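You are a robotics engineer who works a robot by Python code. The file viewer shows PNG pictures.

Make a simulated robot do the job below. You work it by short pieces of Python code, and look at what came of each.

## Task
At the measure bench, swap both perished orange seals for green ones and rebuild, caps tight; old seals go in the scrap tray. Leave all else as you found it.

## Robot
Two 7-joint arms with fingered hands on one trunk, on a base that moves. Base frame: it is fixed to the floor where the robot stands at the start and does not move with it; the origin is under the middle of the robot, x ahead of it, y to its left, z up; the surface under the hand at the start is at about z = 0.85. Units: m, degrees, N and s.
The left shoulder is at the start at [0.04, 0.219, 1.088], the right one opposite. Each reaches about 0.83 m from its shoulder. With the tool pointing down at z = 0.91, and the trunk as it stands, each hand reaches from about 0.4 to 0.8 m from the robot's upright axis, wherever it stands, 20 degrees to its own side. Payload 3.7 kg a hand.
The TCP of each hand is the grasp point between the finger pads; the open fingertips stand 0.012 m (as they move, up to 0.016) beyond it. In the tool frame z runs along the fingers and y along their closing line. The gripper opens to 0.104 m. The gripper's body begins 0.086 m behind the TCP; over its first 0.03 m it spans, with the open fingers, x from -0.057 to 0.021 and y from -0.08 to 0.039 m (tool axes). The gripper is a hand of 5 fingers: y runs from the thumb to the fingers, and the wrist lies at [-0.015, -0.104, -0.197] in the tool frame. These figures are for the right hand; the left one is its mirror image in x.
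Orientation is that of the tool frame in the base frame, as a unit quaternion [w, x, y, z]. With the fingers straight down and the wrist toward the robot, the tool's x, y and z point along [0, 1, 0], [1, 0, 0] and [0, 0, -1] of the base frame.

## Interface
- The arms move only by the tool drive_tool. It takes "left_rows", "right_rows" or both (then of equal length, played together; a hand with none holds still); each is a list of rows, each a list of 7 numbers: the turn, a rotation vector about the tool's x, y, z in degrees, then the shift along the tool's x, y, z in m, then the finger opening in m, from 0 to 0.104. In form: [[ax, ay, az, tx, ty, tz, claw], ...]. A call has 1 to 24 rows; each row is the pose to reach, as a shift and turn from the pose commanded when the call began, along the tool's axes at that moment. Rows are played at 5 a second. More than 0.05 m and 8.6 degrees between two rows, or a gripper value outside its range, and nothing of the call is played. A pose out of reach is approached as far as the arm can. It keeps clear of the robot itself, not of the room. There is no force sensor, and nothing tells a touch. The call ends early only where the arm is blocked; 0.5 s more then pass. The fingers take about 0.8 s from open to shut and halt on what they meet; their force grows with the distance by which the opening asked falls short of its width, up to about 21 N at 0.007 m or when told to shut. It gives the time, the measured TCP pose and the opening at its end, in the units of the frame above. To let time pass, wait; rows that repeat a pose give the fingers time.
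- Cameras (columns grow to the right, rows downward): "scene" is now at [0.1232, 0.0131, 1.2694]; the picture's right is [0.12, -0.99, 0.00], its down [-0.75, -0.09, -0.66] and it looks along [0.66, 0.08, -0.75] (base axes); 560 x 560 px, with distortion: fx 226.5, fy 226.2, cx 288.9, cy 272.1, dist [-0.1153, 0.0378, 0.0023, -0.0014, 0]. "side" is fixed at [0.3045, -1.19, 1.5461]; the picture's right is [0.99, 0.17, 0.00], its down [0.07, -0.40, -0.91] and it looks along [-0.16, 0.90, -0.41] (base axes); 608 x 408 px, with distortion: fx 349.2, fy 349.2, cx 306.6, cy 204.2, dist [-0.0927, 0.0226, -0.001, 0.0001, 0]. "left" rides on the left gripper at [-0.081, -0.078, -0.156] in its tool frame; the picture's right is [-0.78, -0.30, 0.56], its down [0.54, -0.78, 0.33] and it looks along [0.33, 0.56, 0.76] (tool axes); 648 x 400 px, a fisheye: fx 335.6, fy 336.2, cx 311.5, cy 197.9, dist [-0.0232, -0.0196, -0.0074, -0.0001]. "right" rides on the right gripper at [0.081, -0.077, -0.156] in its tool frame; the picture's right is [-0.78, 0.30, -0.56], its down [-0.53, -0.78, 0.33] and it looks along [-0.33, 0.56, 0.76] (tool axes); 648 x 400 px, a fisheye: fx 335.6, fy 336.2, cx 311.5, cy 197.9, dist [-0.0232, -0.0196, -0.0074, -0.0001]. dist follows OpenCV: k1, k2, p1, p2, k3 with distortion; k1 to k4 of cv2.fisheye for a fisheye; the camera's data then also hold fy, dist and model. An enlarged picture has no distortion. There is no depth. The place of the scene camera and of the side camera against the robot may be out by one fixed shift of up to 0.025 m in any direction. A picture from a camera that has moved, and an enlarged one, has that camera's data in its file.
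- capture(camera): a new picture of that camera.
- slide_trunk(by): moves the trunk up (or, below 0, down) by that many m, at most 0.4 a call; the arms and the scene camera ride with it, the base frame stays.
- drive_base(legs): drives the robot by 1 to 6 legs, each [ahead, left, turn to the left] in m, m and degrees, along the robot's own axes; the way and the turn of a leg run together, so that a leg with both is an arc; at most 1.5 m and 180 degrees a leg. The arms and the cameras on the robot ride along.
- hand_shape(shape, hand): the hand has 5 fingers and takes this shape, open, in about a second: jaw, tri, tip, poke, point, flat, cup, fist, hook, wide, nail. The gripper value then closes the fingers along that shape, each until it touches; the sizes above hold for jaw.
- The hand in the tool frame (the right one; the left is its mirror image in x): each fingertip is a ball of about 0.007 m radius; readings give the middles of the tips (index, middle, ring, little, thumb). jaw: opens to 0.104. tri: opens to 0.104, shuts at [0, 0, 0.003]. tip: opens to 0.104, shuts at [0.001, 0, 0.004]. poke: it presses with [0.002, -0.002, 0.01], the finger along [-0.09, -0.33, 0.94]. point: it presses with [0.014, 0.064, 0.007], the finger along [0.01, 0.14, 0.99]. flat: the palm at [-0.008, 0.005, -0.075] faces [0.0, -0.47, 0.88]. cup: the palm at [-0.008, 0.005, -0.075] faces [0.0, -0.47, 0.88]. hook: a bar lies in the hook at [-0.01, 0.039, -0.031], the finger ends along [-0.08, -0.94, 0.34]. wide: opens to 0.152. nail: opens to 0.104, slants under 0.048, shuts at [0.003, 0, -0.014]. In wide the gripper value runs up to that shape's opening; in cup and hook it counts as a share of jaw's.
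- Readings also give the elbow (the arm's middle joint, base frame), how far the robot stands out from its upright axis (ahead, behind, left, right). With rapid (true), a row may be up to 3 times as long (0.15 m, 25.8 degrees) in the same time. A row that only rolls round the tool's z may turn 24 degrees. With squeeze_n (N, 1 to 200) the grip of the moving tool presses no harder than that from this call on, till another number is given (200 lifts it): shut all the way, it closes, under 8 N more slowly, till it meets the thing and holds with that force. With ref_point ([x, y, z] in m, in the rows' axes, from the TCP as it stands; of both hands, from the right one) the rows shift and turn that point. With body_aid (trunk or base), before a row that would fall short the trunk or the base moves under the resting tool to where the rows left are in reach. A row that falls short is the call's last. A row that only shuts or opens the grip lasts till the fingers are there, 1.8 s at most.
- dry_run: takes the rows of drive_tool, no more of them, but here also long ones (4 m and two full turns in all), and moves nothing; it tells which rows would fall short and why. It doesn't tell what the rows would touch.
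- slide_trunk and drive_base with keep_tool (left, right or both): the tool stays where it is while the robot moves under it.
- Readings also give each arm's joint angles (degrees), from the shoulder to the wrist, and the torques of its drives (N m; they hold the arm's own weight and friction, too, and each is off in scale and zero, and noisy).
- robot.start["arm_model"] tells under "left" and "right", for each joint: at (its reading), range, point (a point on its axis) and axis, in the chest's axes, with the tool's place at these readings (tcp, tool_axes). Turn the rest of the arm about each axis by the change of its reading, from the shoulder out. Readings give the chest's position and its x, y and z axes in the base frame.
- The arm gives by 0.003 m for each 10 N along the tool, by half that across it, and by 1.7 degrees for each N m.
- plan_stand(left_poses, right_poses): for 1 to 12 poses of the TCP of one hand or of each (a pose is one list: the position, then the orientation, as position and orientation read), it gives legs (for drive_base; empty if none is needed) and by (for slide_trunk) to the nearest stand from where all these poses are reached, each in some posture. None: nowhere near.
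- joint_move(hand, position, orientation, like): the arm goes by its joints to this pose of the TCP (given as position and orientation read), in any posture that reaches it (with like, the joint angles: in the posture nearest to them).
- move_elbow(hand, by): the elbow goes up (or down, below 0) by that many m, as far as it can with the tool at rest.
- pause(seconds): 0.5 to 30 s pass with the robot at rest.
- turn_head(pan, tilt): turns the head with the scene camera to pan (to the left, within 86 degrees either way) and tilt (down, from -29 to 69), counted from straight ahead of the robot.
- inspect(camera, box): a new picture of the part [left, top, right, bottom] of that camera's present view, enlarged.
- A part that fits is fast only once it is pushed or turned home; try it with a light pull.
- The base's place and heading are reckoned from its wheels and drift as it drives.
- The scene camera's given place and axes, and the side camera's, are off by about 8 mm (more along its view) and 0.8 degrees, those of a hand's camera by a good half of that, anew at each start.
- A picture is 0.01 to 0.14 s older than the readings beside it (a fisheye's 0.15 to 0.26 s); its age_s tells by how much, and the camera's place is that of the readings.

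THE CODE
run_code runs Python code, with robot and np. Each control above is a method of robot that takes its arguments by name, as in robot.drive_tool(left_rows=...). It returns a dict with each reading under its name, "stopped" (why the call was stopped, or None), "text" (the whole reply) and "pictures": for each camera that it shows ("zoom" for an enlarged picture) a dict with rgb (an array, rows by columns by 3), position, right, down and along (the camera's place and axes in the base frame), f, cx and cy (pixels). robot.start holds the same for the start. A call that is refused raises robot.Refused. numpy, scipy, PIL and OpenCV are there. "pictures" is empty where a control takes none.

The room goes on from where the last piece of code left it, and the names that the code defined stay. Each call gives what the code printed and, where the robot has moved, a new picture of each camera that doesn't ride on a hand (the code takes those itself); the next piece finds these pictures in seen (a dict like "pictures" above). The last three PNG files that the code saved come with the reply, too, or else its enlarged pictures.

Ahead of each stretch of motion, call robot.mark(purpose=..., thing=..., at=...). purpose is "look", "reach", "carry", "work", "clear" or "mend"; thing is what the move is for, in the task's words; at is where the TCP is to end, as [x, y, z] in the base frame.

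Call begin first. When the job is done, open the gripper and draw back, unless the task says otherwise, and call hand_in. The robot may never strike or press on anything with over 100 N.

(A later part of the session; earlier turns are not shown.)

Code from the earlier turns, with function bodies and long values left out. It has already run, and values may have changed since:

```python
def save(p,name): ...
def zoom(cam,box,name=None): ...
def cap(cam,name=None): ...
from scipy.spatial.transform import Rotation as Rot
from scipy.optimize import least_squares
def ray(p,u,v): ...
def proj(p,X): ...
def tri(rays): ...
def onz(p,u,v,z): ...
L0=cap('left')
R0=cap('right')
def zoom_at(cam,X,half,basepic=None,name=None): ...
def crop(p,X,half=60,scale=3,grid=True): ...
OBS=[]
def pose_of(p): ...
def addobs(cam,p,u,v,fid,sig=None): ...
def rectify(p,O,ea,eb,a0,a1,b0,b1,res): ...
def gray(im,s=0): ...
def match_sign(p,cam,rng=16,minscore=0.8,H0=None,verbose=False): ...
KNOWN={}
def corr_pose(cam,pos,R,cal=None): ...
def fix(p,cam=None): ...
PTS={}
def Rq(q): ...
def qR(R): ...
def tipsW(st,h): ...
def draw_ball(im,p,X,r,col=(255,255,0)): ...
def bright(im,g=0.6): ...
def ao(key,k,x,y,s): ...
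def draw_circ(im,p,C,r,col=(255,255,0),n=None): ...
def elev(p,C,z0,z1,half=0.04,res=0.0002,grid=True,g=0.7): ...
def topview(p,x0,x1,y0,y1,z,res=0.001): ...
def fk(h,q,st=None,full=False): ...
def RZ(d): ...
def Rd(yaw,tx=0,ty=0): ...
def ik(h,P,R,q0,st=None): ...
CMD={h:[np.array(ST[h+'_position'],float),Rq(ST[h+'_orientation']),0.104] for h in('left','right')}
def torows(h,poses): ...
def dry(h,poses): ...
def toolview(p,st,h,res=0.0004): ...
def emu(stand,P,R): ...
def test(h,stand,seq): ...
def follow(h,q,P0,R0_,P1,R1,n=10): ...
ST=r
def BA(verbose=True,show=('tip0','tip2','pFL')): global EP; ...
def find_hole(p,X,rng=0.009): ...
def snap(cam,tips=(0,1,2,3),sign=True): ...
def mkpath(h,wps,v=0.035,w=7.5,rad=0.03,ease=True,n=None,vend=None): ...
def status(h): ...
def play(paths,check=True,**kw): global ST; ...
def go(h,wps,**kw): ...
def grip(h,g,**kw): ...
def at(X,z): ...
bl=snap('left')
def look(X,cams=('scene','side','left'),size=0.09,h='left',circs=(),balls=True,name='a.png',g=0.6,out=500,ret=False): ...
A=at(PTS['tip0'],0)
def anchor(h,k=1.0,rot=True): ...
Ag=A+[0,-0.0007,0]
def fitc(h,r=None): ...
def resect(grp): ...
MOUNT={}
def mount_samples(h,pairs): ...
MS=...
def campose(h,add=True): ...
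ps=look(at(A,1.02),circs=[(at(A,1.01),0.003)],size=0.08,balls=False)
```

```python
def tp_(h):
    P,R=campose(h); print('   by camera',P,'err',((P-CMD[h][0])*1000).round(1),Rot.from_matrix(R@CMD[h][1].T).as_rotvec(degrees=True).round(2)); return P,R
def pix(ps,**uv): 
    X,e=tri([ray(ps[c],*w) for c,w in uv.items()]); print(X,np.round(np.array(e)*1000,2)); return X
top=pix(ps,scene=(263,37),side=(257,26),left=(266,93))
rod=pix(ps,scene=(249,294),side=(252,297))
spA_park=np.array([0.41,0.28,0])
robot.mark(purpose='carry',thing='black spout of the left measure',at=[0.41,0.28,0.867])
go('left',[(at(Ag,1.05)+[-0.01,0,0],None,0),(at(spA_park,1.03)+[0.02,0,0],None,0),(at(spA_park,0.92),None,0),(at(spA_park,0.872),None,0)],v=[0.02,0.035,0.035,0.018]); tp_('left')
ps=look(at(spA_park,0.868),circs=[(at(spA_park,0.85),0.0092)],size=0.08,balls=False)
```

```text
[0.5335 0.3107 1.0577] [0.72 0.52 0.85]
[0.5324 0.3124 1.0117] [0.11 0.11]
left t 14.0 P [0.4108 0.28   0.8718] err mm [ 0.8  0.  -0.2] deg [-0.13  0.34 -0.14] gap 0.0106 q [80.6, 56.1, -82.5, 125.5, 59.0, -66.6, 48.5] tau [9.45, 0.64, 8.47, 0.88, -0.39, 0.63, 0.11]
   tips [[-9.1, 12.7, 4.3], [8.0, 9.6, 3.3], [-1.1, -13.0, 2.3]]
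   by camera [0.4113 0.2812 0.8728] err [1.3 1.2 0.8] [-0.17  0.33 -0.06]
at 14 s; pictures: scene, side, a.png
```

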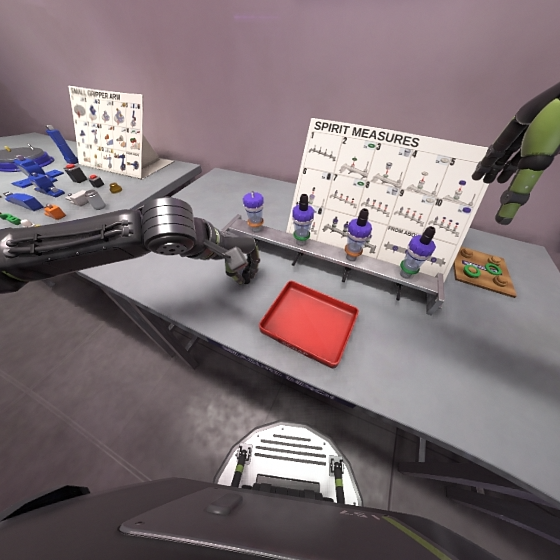

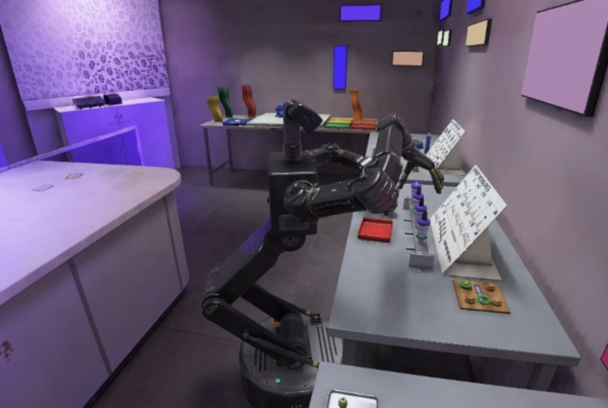

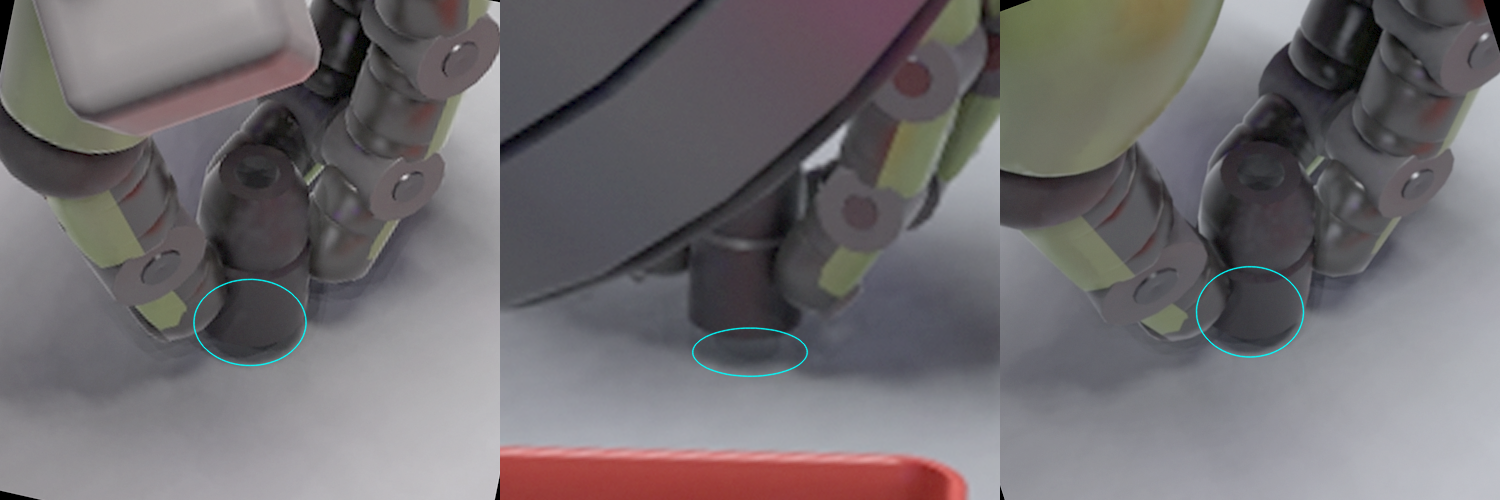

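```python
go('left',[(at(spA_park,0.8655),None,0)],v=0.003); tp_('left')
robot.mark(purpose='clear',thing='black spout of the left measure',at=[0.41,0.28,0.93])
grip('left',0.036)
ps=look(at(spA_park,0.868),circs=[(at(spA_park,0.85),0.0092)],size=0.08,balls=False,name='b.png')
```

```text
left t 15.1 P [0.4104 0.2819 0.8656] err mm [0.4 1.9 0.1] deg [-0.15  0.18 -0.14] gap 0.0106 q [79.8, 56.1, -82.8, 125.7, 57.8, -66.2, 49.0] tau [9.31, 1.97, 8.06, 1.73, -0.24, 0.61, -0.02]
   tips [[-9.1, 12.7, 4.3], [8.0, 9.6, 3.3], [-1.1, -13.0, 2.3]]
   by camera [0.4113 0.2812 0.8667] err [1.3 1.2 1.2] [-0.19  0.18 -0.02]
left t 16.6 P [0.4101 0.2821 0.8653] err mm [ 0.1  2.1 -0.2] deg [-0.15  0.18 -0.14] gap 0.0374 q [79.7, 56.1, -82.8, 125.7, 57.8, -66.2, 49.0] tau [9.71, 1.01, 8.67, 1.27, -0.32, 0.7, 0.05]
   tips [[-9.1, 24.8, 3.0], [8.4, 24.8, 4.6], [-0.3, -25.6, 3.1]]
at 17 s; pictures: scene, side, b.png
```

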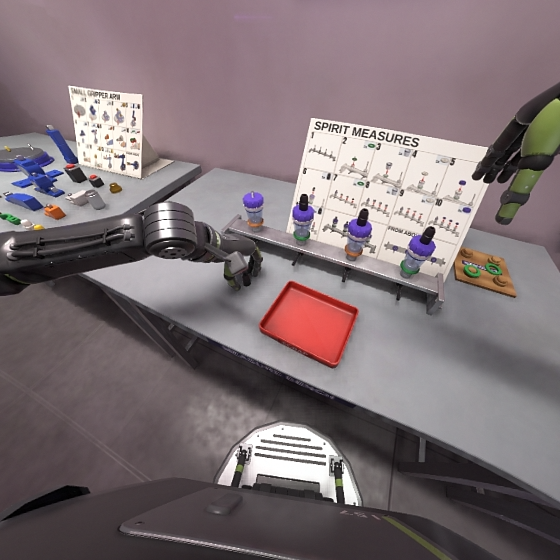

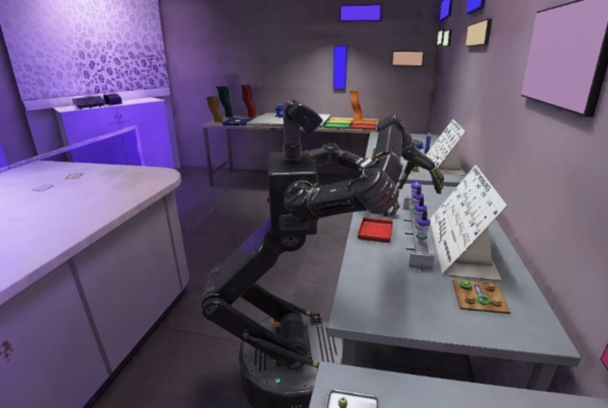

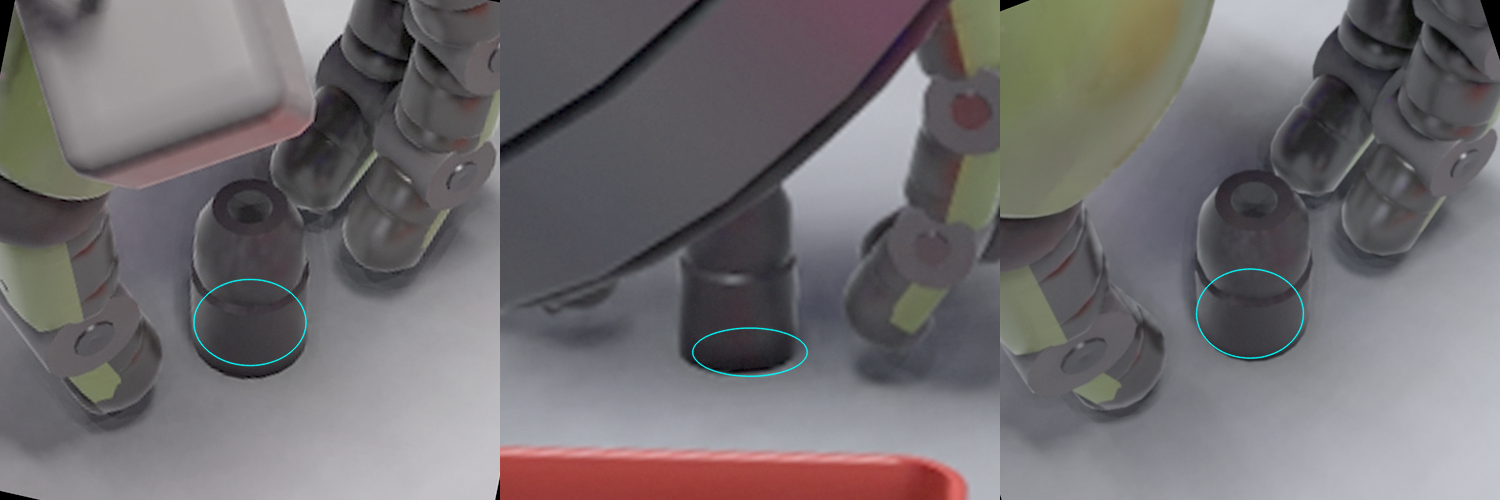

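```python
def anchor(h):
    P,R=campose(h,False); CMD[h][0]=P; CMD[h][1]=R
def tool_of(h,X):
    P,R=campose(h,False); return R.T@(np.array(X)-P)
spA=onz(ps['left'],252,198,0.882); print('spout top',spA,tool_of('left',spA),onz(ps['scene'],250,206,0.882))
mount_samples('left',MS['left'])
CMD['left'][0]=CMD['left'][0]+[0.001,0.0012,0.0007]; CMD['left'][1]=Rot.from_rotvec([-0.15,0.15,-0.05],degrees=True).as_matrix()@CMD['left'][1]
spA_pose=[x.copy() for x in CMD['left'][:2]]
A=np.array([0.5327,0.3118,0])
print(dry('left',[(at(A,1.04),Rd(-80),0.07),(at(A,0.995),Rd(-80),0.07)]+[(at(A,0.995),Rd(a),0.07) for a in range(-60,141,20)]).split('\n')[0])
robot.mark(purpose='reach',thing='purple cap of the left measure',at=at(A,0.995).tolist())
go('left',[(at(spA_pose[0],0.93),None,0.036),(at(spA_pose[0],1.02)+[0.02,0,0],Rd(-35),0.068),(at(A,1.05),Rd(-75),0.068),(at(A,1.018),Rd(-80),0.068)],v=[0.03,0.035,0.035,0.02]); tp_('left')
snap('left',tips=(1,2,3)); BA()
ps=look(at(A,1.0),circs=[(at(A,0.9985),0.0225),(at(A,1.0117),0.003)],size=0.11)
```

```text
spout top [0.4096 0.2792 0.882 ] [-0.0024 -0.0011 -0.0156] [0.4075 0.278  0.882 ]
left [[-0.0788 -0.0772 -0.1544]
 [-0.0786 -0.0771 -0.1543]
 [-0.0798 -0.078  -0.1542]
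 [-0.0779 -0.0759 -0.1565]
 [-0.0779 -0.0771 -0.1553]
 [-0.0797 -0.0762 -0.1555]]
left hand would fall short: row 13 (row 13: joint 3, 6 at its end (1 is at the shoulder); short by 0.001 m and 5.0 degrees; another posture of the arm reaches the last pose; with body_aid the robot looks for a place from which the rows are in reach)
left t 19.9 P [0.5324 0.3107 1.0174] err mm [-0.3 -1.1 -0.6] deg [-0.14  0.33 -0.02] gap 0.0656 q [93.3, 25.9, -66.9, 52.1, 111.7, -96.0, -62.4] tau [15.75, -0.72, 6.88, 2.07, 0.55, 0.31, -0.02]
   tips [[-9.2, 40.6, 2.7], [8.9, 40.4, 4.5], [0.3, -42.2, 2.9]]
   by camera [0.5316 0.3118 1.0179] err [-1.1 -0.  -0.1] [-0.13  0.3  -0.07]
left [(1, 0.99), (2, 0.99), ('sign', 31)]
scene [ 0.12  0.6  -0.29] [-2.3  2.8 12.2] sd [1.2 0.9 0.9] rms 0.21
side [ 0.63 -0.5   0.39] [14.1 13.  15.6] sd [3.9 2.6 3. ] rms 0.28
left [0.1  0.08 0.31] [ 5.3 -2.5 -0.9] sd [0.6 0.6 0.8] rms 0.25
right [ 0.25 -0.03 -0.16] [-0.1 -3.9 10.1] sd [0.7 0.7 0.9] rms 0.13
EP [0.1139 1.1312] 0.29363436251437813 snap {('left', 0): (0.05, 0.7), ('left', 2): (0.11, 1.3), ('left', 4): (0.04, 0.8), ('left', 5): (0.06, 0.6), ('left', 8): (0.06, 1.6), ('right', 0): (0.03, 0.2), ('right', 3): (0.02, 0.1), ('right', 7): (0.01, 0.2), ('scene', 0): (0.03, 0.6), ('scene', 1): (0.01, 0.3), ('scene', 6): (0.01, 0.3)}
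bad []
tip0 [0.5335 0.3121 1.0297] [0.6 0.5 0.8]
tip2 [0.5257 0.0719 1.0297] [0.7 0.5 0.8]
pFL [ 0.6437 -0.2258  0.8723] [1.5 1.1 1.3]
at 20 s; pictures: scene, side, a.png
```

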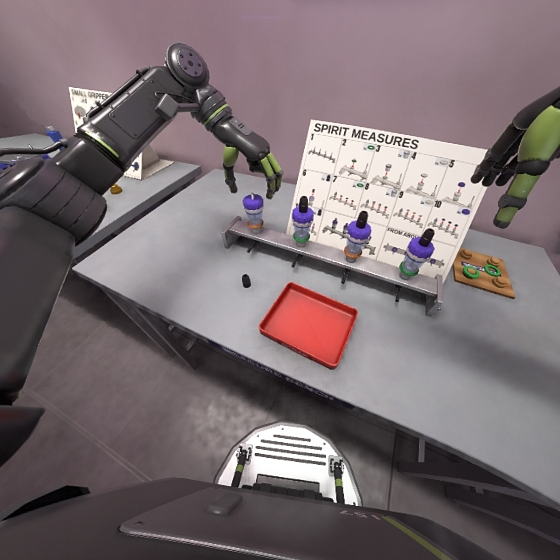

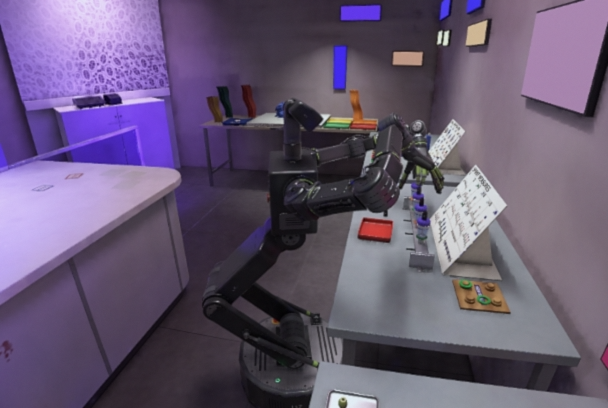

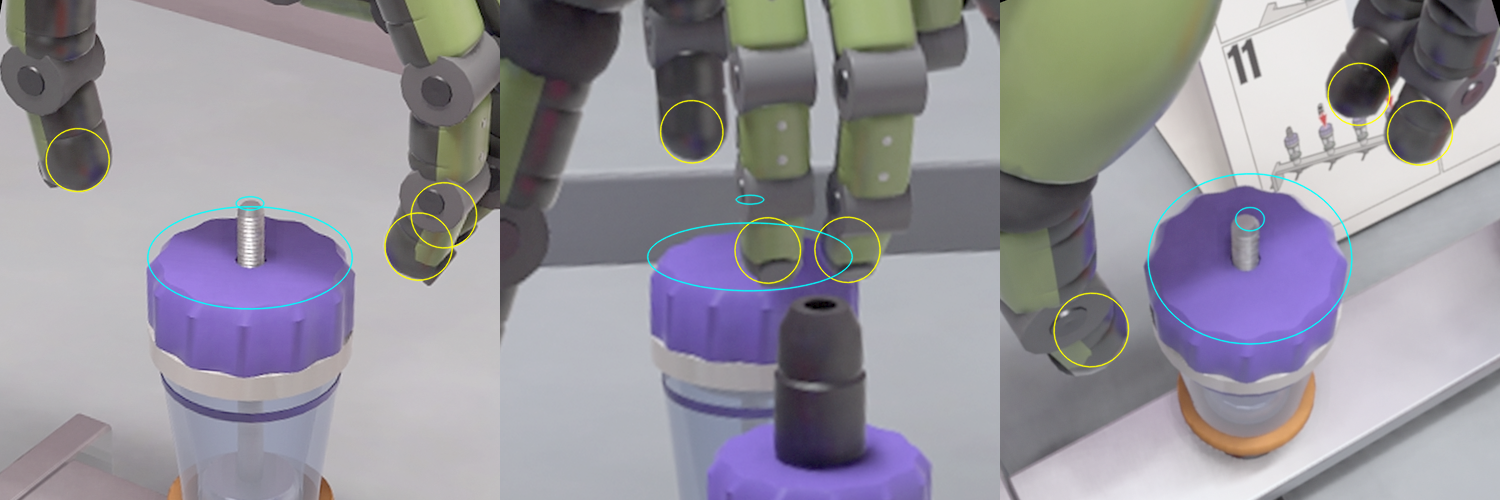

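```python
refA=ps
A=np.array([0.5333,0.3120,0])
go('left',[(at(A,0.9935),Rd(-80),0.068)],v=0.012); tp_('left')
grip('left',0.0,squeeze_n=200); fitc('left'); tp_('left')
g0=look(at(A,0.995),size=0.08,balls=False,name='a.png')
robot.mark(purpose='work',thing='purple cap of the left measure',at=at(A,0.995).tolist())
def roll(h,X,z0,z1,y0,y1,g,step=13,**kw):
    n=int(np.ceil(abs(y1-y0)/step))+1; wt=np.ones(n); wt[0]=0.45; wt[-1]=0.55; s=np.cumsum(wt)/wt.sum()
    X0=CMD[h][0].copy(); R0_=CMD[h][1].copy()
    # pure roll about the tool's own z
    return play({h:[(X0+R0_[:,2]*(-(z1-z0)*k),R0_@Rot.from_rotvec([0,0,-(y1-y0)*k],degrees=True).as_matrix(),g) for k in s]},**kw)
try:
    roll('left',A,0.9935,0.9945,-80,120,0.0)
except robot.Refused as e: print('REFUSED',e)
fitc('left'); tp_('left')
g1=look(at(A,0.995),size=0.08,balls=False,name='b.png')
```

```text
left t 21.1 P [0.5338 0.313  0.9931] err mm [ 0.5  1.  -0.4] deg [-0.14  0.33 -0.02] gap 0.0656 q [90.4, 26.9, -66.7, 54.1, 110.6, -93.9, -63.1] tau [15.06, -0.77, 6.91, 2.76, 0.62, 0.55, 0.09]
   tips [[-9.2, 40.6, 2.7], [8.9, 40.4, 4.5], [0.3, -42.2, 2.9]]
   by camera [0.5318 0.3136 0.9931] err [-1.5  1.6 -0.4] [0.08 0.19 0.08]
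left t 23.0 P [0.5338 0.3126 0.9932] err mm [ 0.5  0.6 -0.3] deg [-0.14  0.33 -0.02] gap 0.0355 q [90.4, 26.9, -66.7, 54.1, 110.7, -93.9, -63.1] tau [15.39, 0.73, 7.04, 2.12, 0.55, 0.47, -0.04]
   tips [[-8.6, 25.1, 3.5], [8.0, 26.0, 4.0], [0.2, -27.5, 3.0]]
   grip centre tool mm [ 1.1 -0.3] radius 20.2 world [0.5348 0.3131 0.9897]
   by camera [0.5319 0.3132 0.9932] err [-1.4  1.2 -0.3] [0.04 0.2  0.09]
DRY: left hand would fall short: row 15, 16, 17 (row 15: joint 6 at its end (1 is at the shoulder); short by 0.0 m and 147.0 degrees; another posture of the arm reaches the last pose; with body_aid the robot looks for a place from which the rows are in reach)
left fingertips at the last pose, as now bent (base frame): [[0.528, 0.338, 0.99], [0.512, 0.33, 0.99], [0.515, 0.293, 1.055], [0.506, 0.287, 1.06], [0.546, 0.289, 0.991]]
   grip centre tool mm [ 1.1 -0.3] radius 20.2 world [0.5348 0.3131 0.9897]
   by camera [0.5319 0.3132 0.9932] err [-1.4  1.2 -0.3] [0.04 0.2  0.09]
at 23 s; pictures: scene, side, a.png, b.png
```

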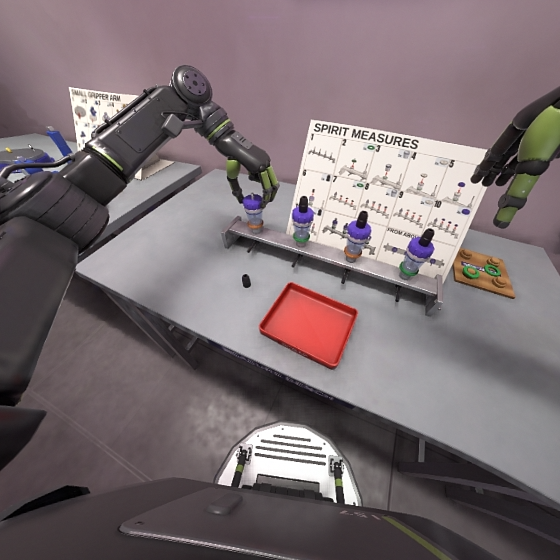

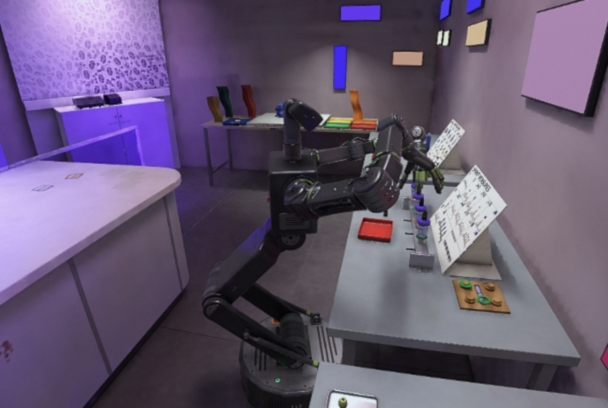

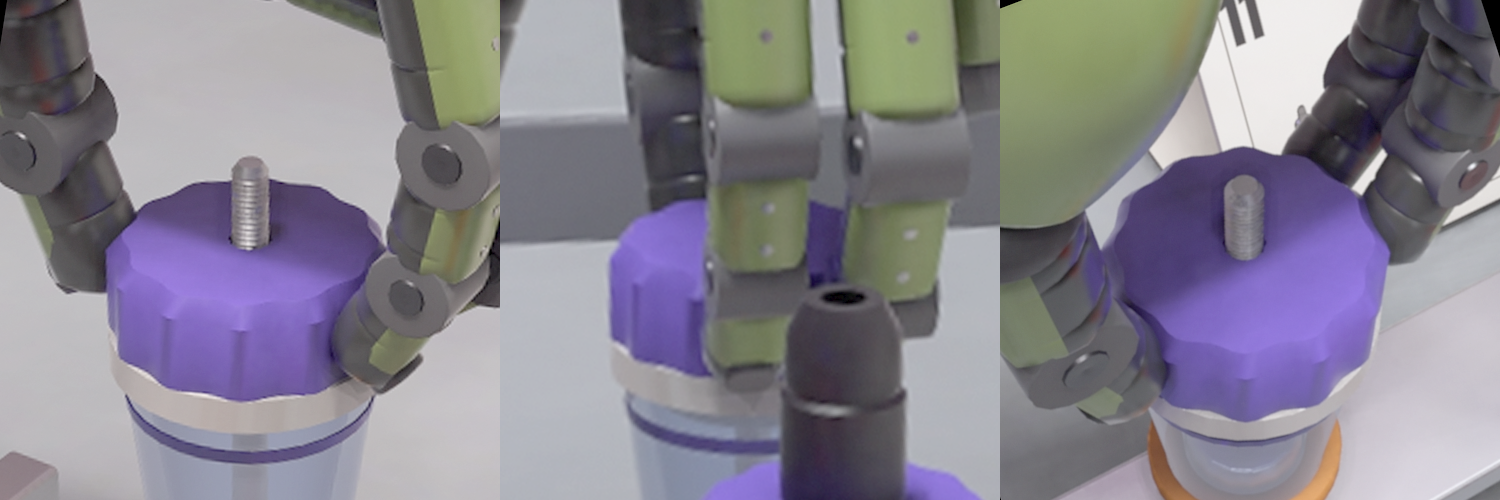

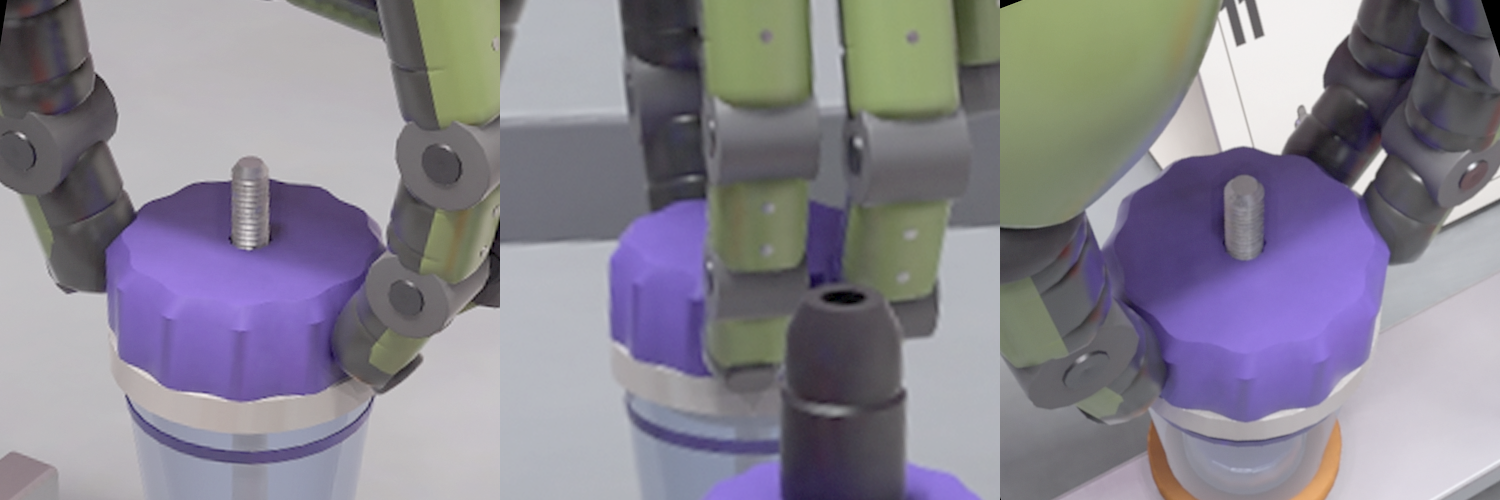

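```python
def torows(h,poses):
    P0,R0_,_=CMD[h]; rows=[]; prev=np.zeros(3)
    for P,R,g in poses:
        v=Rot.from_matrix(R0_.T@R).as_rotvec(degrees=True); n=np.linalg.norm(v)
        if n>1e-6:
            alt=v-360*v/n
            if np.linalg.norm(alt-prev)<np.linalg.norm(v-prev): v=alt
        prev=v; rows.append([*map(float,v),*map(float,R0_.T@(np.array(P)-P0)),float(g)])
    return rows
robot.mark(purpose='work',thing='purple cap of the left measure',at=at(A,0.995).tolist())
try:
    roll('left',A,0.9935,0.9945,-80,120,0.0)
except robot.Refused as e: print('REFUSED',e)
fitc('left'); tp_('left')
g1=look(at(A,0.995),size=0.08,balls=False,name='b.png')
```

```text
left t 26.9 P [0.5331 0.3114 0.9942] err mm [-0.2 -0.6 -0.3] deg [0.19 0.17 0.13] gap 0.0337 q [111.6, 1.0, -118.1, 45.6, 100.5, -116.2, 138.1] tau [15.17, 0.65, 4.42, -2.36, 0.03, -1.05, -0.09]
   tips [[-9.6, 24.6, 3.8], [9.7, 25.5, 4.7], [0.2, -27.5, 3.0]]
   grip centre tool mm [ 1.2 -0.3] radius 20.2 world [0.5322 0.3105 0.9904]
   by camera [0.5366 0.3141 0.9934] err [ 3.3  2.1 -1.1] [0.24 0.13 0.19]
at 27 s; pictures: scene, side, b.png
```

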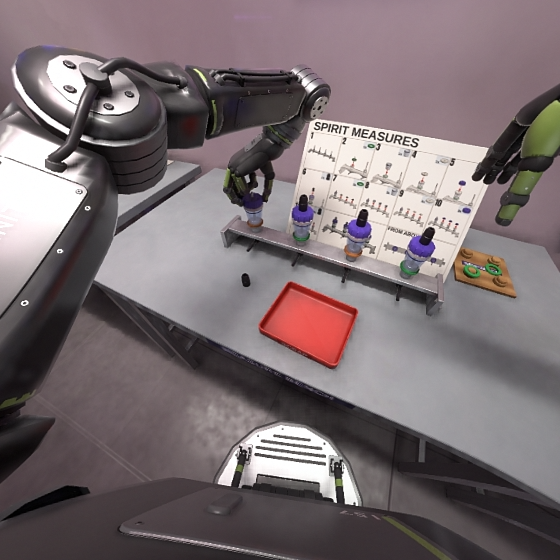

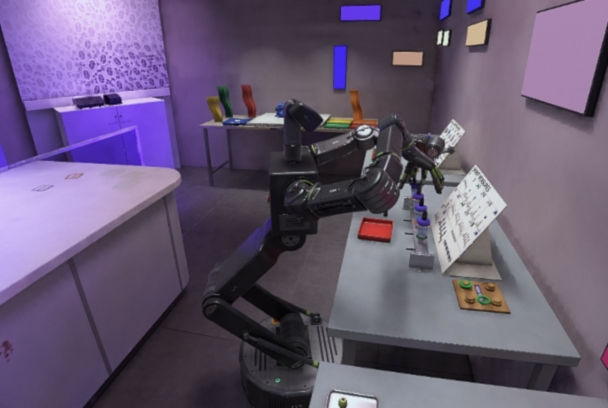

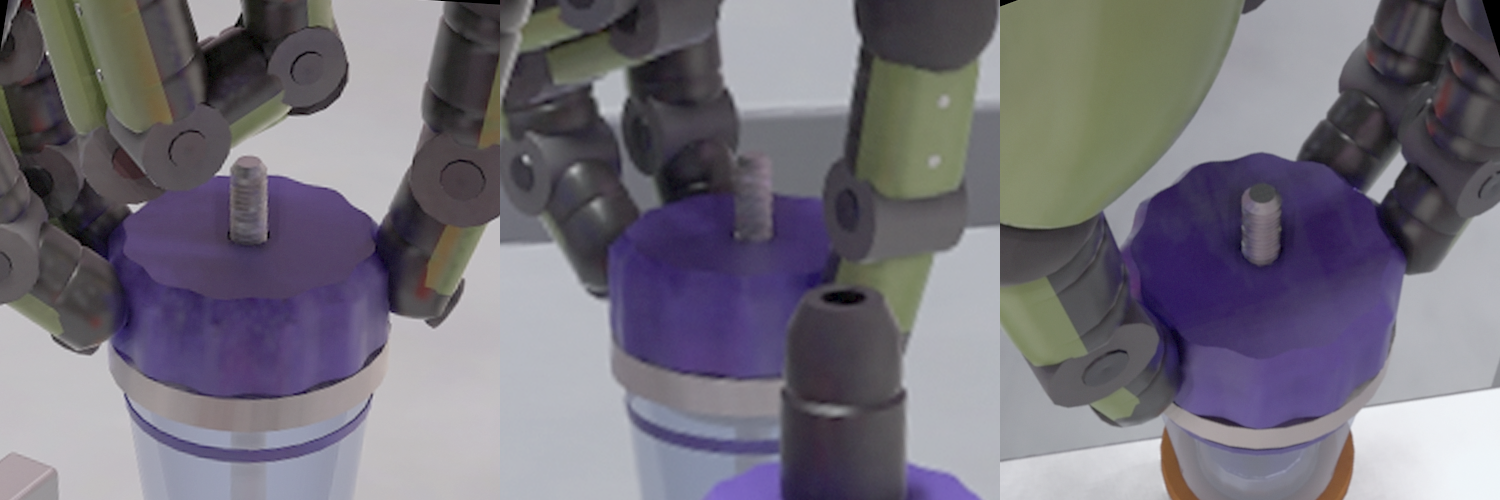

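```python
go('left',[(CMD['left'][0]+[0,0,0.003],None,0.0)],v=0.002); tp_('left')
g2=look(at(A,0.995),size=0.08,balls=False,name='b.png')
```

```text
left t 27.8 P [0.5331 0.3113 0.9945] err mm [-0.2 -0.7 -3. ] deg [ 0.16  0.28 -0.09] gap 0.0341 q [112.3, 0.7, -119.9, 46.0, 102.2, -115.2, 137.9] tau [17.7, 1.31, 5.13, -2.99, -0.25, -1.33, 0.0]
   tips [[-9.6, 24.6, 3.8], [9.7, 25.5, 4.7], [0.2, -27.5, 3.0]]
   by camera [0.5375 0.3135 0.9949] err [ 4.2  1.5 -2.6] [ 0.24  0.22 -0.16]
at 28 s; pictures: scene, side, b.png
```

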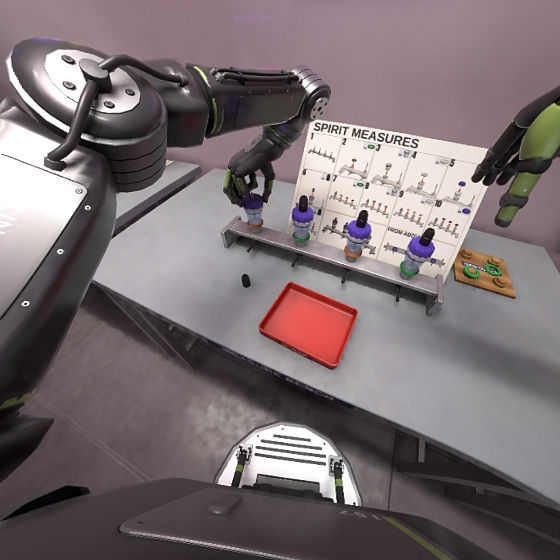

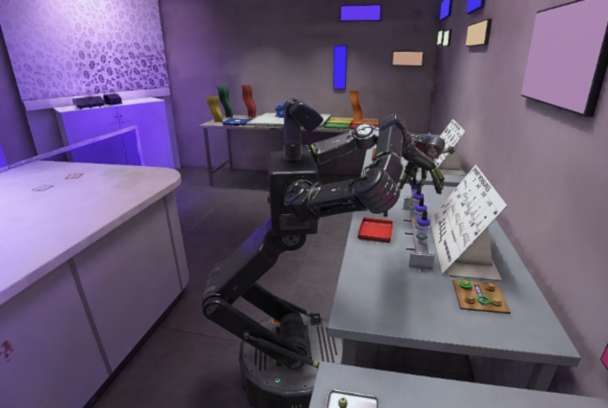

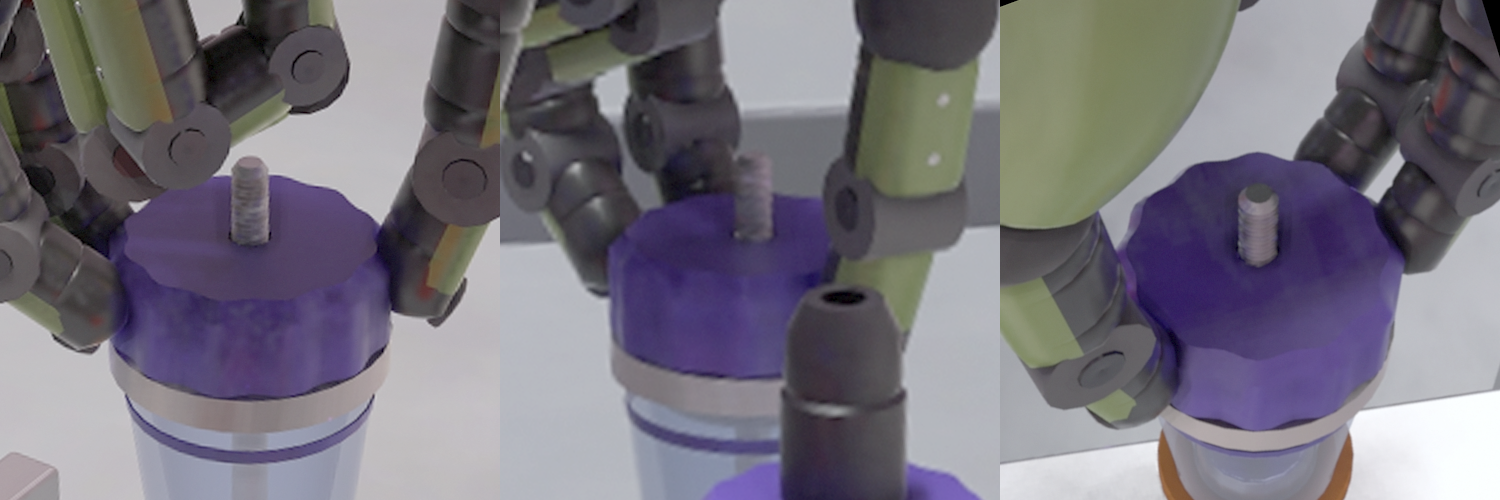

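```python
robot.mark(purpose='work',thing='purple cap of the left measure',at=at(A,0.997).tolist())
grip('left',0.058)
roll('left',A,0.9975,0.9945,120,-80,0.058,step=17)
grip('left',0.0); fitc('left')
roll('left',A,0.9945,0.9975,-80,120,0.0); fitc('left'); tp_('left')
g3=look(at(A,0.995),size=0.08,balls=False,name='b.png')
```

```text
left t 29.7 P [0.534  0.3108 0.9958] err mm [ 0.7 -1.2 -1.7] deg [ 0.16  0.28 -0.09] gap 0.0577 q [112.3, 0.7, -119.9, 45.8, 102.1, -115.4, 137.6] tau [15.55, 2.1, 3.27, -2.69, -0.33, -0.66, 0.01]
   tips [[-8.9, 35.8, 4.2], [8.1, 36.3, 4.2], [0.6, -36.4, 2.8]]
left t 32.8 P [0.5313 0.3113 0.9936] err mm [-2.  -0.7 -0.9] deg [-0.36  0.2  -0.02] gap 0.0577 q [99.4, 29.0, -87.0, 54.5, 127.0, -86.6, -67.0] tau [15.16, -1.5, 6.98, 0.48, 0.57, 0.52, 0.09]
   tips [[-8.9, 35.8, 4.2], [8.1, 36.3, 4.2], [0.6, -36.4, 2.8]]
left t 34.3 P [0.5318 0.3115 0.9932] err mm [-1.5 -0.5 -1.3] deg [-0.24  0.09  0.1 ] gap 0.0371 q [99.4, 29.0, -87.1, 54.5, 126.9, -86.5, -66.8] tau [15.11, -0.11, 7.77, 0.19, 0.74, 0.33, 0.06]
   tips [[-9.4, 25.4, 4.0], [9.6, 25.9, 4.0], [-0.4, -26.9, 2.6]]
   grip centre tool mm [0.8 0.2] radius 20.2 world [0.5326 0.3114 0.9897]
left t 38.1 P [0.5337 0.3129 0.9958] err mm [ 0.4  0.9 -1.7] deg [ 0.14 -0.08  0.13] gap 0.0341 q [113.4, 0.9, -121.3, 46.8, 103.9, -114.6, 138.3] tau [17.28, 3.12, 4.05, -4.6, -0.5, -2.31, 0.06]
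   tips [[-9.4, 25.4, 4.0], [9.1, 25.2, 3.8], [-1.3, -26.9, 2.9]]
   grip centre tool mm [-0.4  0. ] radius 19.9 world [0.5341 0.3131 0.9922]
   by camera [0.5375 0.3149 0.9957] err [ 4.2  2.9 -1.8] [ 0.18 -0.19  0.16]
at 38 s; pictures: scene, side, b.png
```

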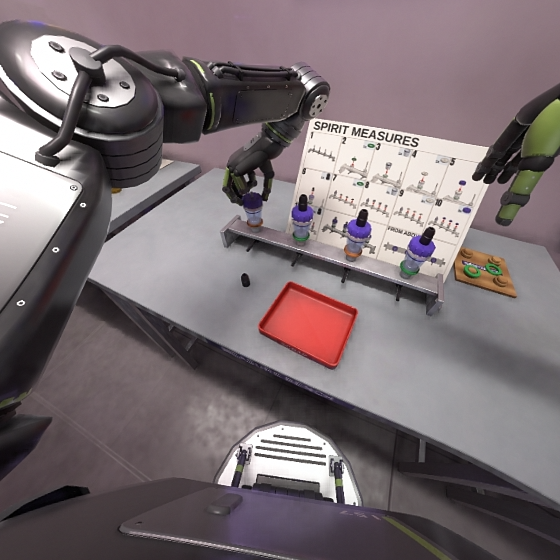

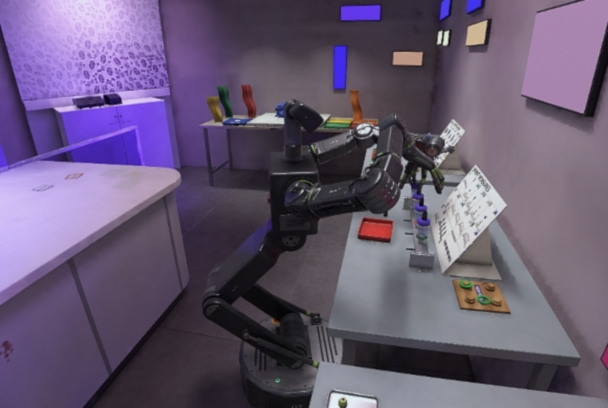

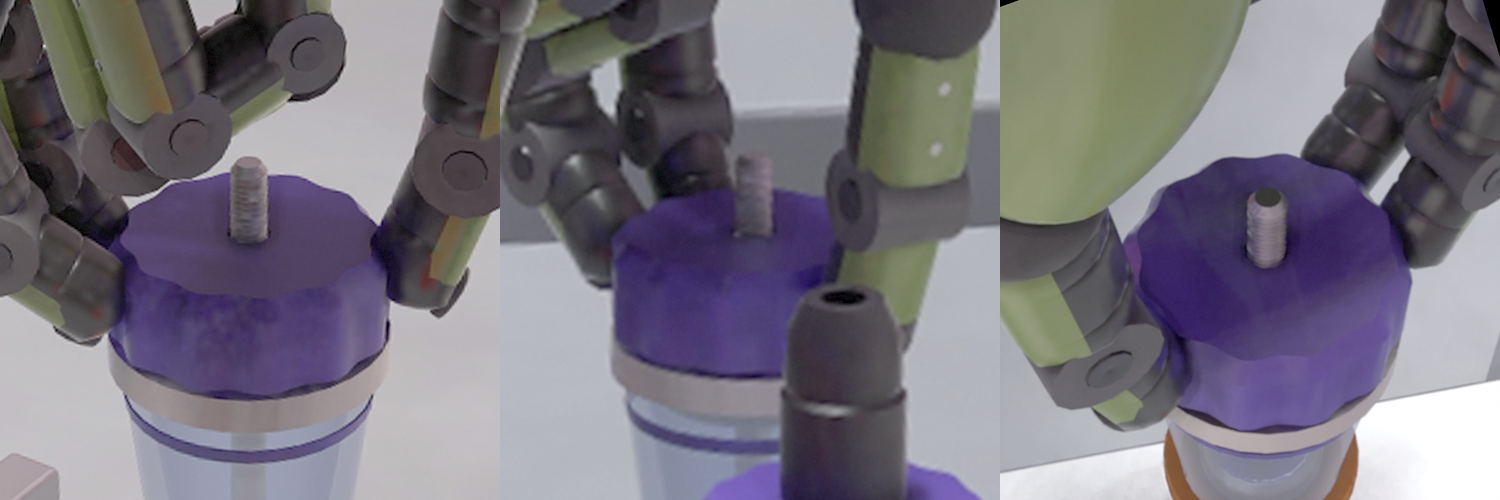

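```python
def jac(h):
    q=np.array(ST[h+'_joint angles'],float); P,R=fk(h,q); J=np.zeros((6,7))
    for i in range(7):
        d=q.copy(); d[i]+=0.01; P2,R2=fk(h,d); J[:3,i]=(P2-P)/np.radians(0.01); J[3:,i]=Rot.from_matrix(R2@R.T).as_rotvec()/np.radians(0.01)
    return J
def wrench(h,tau0,tau=None):
    J=jac(h); dt=np.array(ST[h+'_joint torques'] if tau is None else tau)-np.array(tau0); s=np.array([0.7,1.0,0.6,0.5,0.12,0.15,0.06])
    pr=np.array([20,20,20,0.4,0.4,0.4]); M=np.vstack([J.T/s[:,None],np.diag(1/pr)])
    w=np.linalg.lstsq(M,np.r_[dt/s,np.zeros(6)],rcond=None)[0]; print('   hand exerts F',w[:3].round(1),'M',w[3:].round(2)); return w
t0=[15.55, 2.1, 3.27, -2.69, -0.33, -0.66, 0.01]
wrench('left',t0); wrench('left',t0,[17.7, 1.31, 5.13, -2.99, -0.25, -1.33, 0.0]); wrench('left',t0,[15.17, 0.65, 4.42, -2.36, 0.03, -1.05, -0.09])
ims=[]
for g in (g0,g1,g3):
    ims.append(np.vstack([elev(g['scene'],A,0.968,1.018,half=0.026,res=0.0001,g=0.5),elev(g['side'],A,0.968,1.018,half=0.026,res=0.0001,g=0.5)]))
save(np.hstack(ims),'a.png')
```

```text
hand exerts F [-4.   1.8  6.4] M [-0.24  0.23  0.3 ]
   hand exerts F [-1.6 -2.6  5.5] M [0.1  0.02 0.04]
   hand exerts F [-1.5 -2.4  0.7] M [ 0.17  0.09 -0.01]
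at 38 s; pictures: a.png
```

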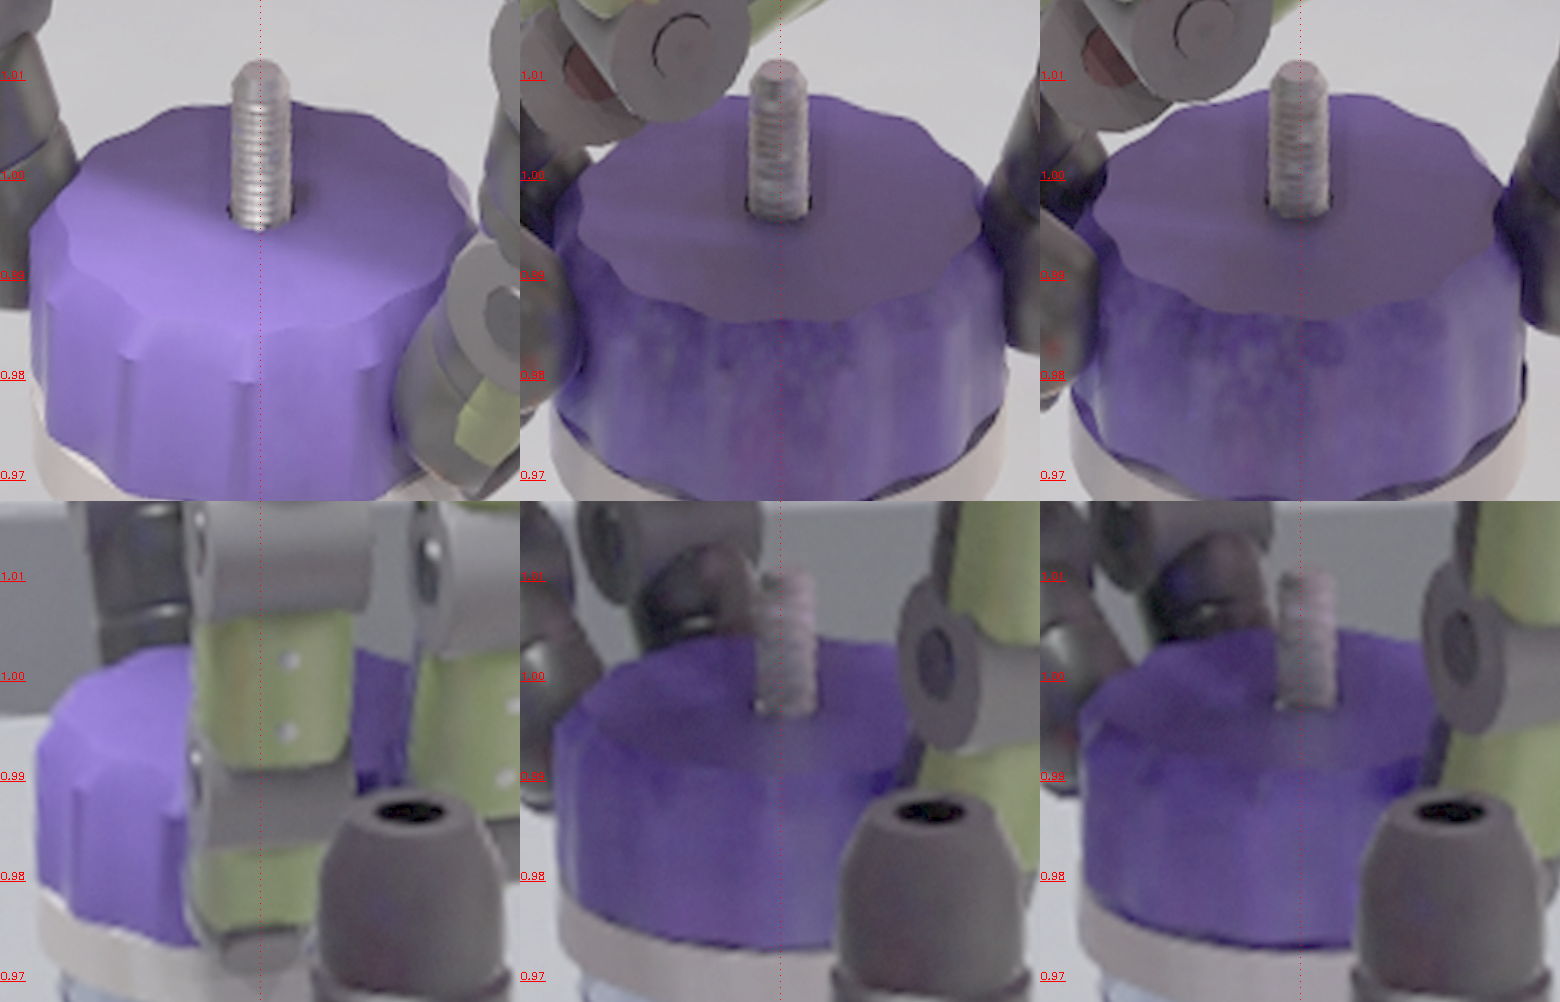

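```python
go('left',[(CMD['left'][0]+[0.0007,0,0.004],None,0.0)],v=0.002); tp_('left'); wrench('left',t0); fitc('left')
g4=look(at(A,0.995),size=0.08,balls=False,name='b.png')
```

```text
left t 38.9 P [0.5341 0.313  0.9963] err mm [ 0.1  1.  -5.2] deg [0.08 0.14 0.27] gap 0.0337 q [113.3, 0.6, -121.3, 46.1, 103.9, -114.9, 138.0] tau [20.31, 1.72, 5.07, -4.91, -0.79, -2.42, 0.13]
   tips [[-9.4, 25.4, 4.0], [10.5, 24.8, 4.2], [-1.3, -26.9, 2.9]]
   by camera [0.5378 0.3135 0.9953] err [ 3.8  1.5 -6.2] [ 0.04 -0.07  0.21]
   hand exerts F [-3.1 -0.7 11.9] M [-0.    0.19  0.27]
   grip centre tool mm [-0.2  0. ] radius 20.0 world [0.5342 0.3131 0.9926]
at 39 s; pictures: scene, side, b.png
```

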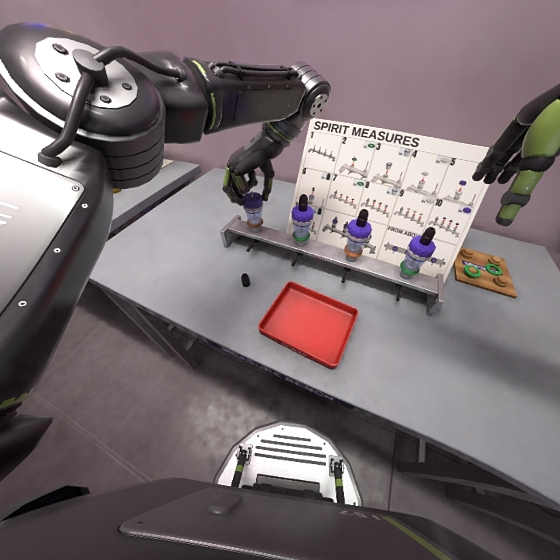

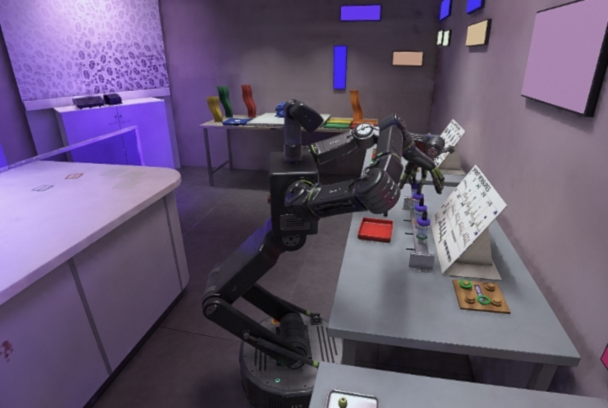

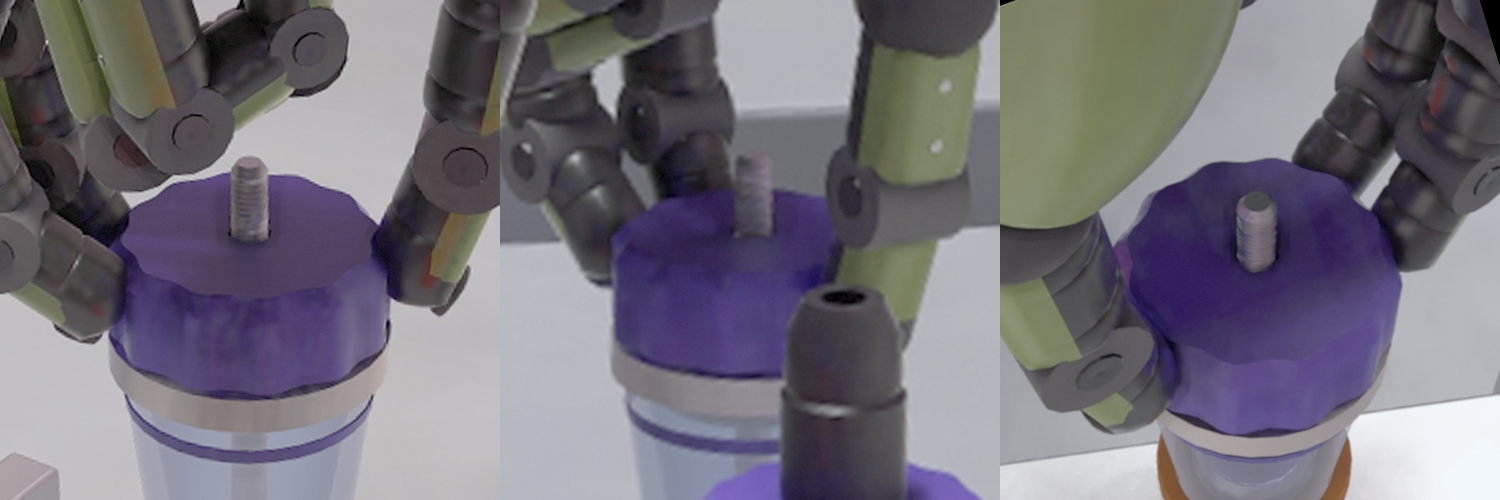

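```python
robot.mark(purpose='work',thing='purple cap of the left measure',at=at(A,0.997).tolist())
play({'left':[(CMD['left'][0]+[-0.0003,0,-0.003],CMD['left'][1],0.0),(CMD['left'][0]+[-0.0007,0,-0.005],CMD['left'][1],0.058),(CMD['left'][0]+[-0.0007,0,-0.005],CMD['left'][1],0.058),(CMD['left'][0]+[-0.0007,0,-0.005],CMD['left'][1],0.058)]})
roll('left',A,0.9965,0.9955,120,-80,0.058,step=17); tp_('left')
tfree80=ST['left_joint torques']
g5=look(at(A,0.995),size=0.08,balls=False,name='b.png')
ims=[]
for g in (g0,g1,g5):
    ims.append(np.vstack([elev(g['scene'],A,0.955,1.018,half=0.026,res=0.0001,g=0.5),elev(g['side'],A,0.968,1.018,half=0.026,res=0.0001,g=0.5)]))
save(np.hstack(ims),'a.png')
```

```text
left t 40.2 P [0.533  0.3106 0.9968] err mm [-0.3 -1.4  0.3] deg [-0.08 -0.14 -0.09] gap 0.0596 q [113.1, 0.7, -121.1, 46.2, 103.7, -114.6, 137.8] tau [15.07, 1.38, 3.79, -3.33, -0.34, -0.69, 0.03]
   tips [[-8.9, 36.3, 3.7], [8.6, 36.0, 3.5], [0.2, -38.0, 3.0]]
left t 43.3 P [0.533  0.3116 0.9947] err mm [-0.3 -0.4 -0.8] deg [-0.13  0.22 -0.13] gap 0.0597 q [100.1, 28.8, -88.3, 54.1, 127.9, -86.4, -67.3] tau [15.79, -1.09, 6.91, 0.5, 0.61, 0.53, 0.06]
   tips [[-8.9, 36.3, 3.7], [8.6, 36.0, 3.5], [0.3, -37.5, 3.6]]
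   by camera [0.5313 0.3131 0.9959] err [-2.   1.1  0.4] [-0.15  0.17  0.05]
at 43 s; pictures: scene, side, b.png, a.png
```

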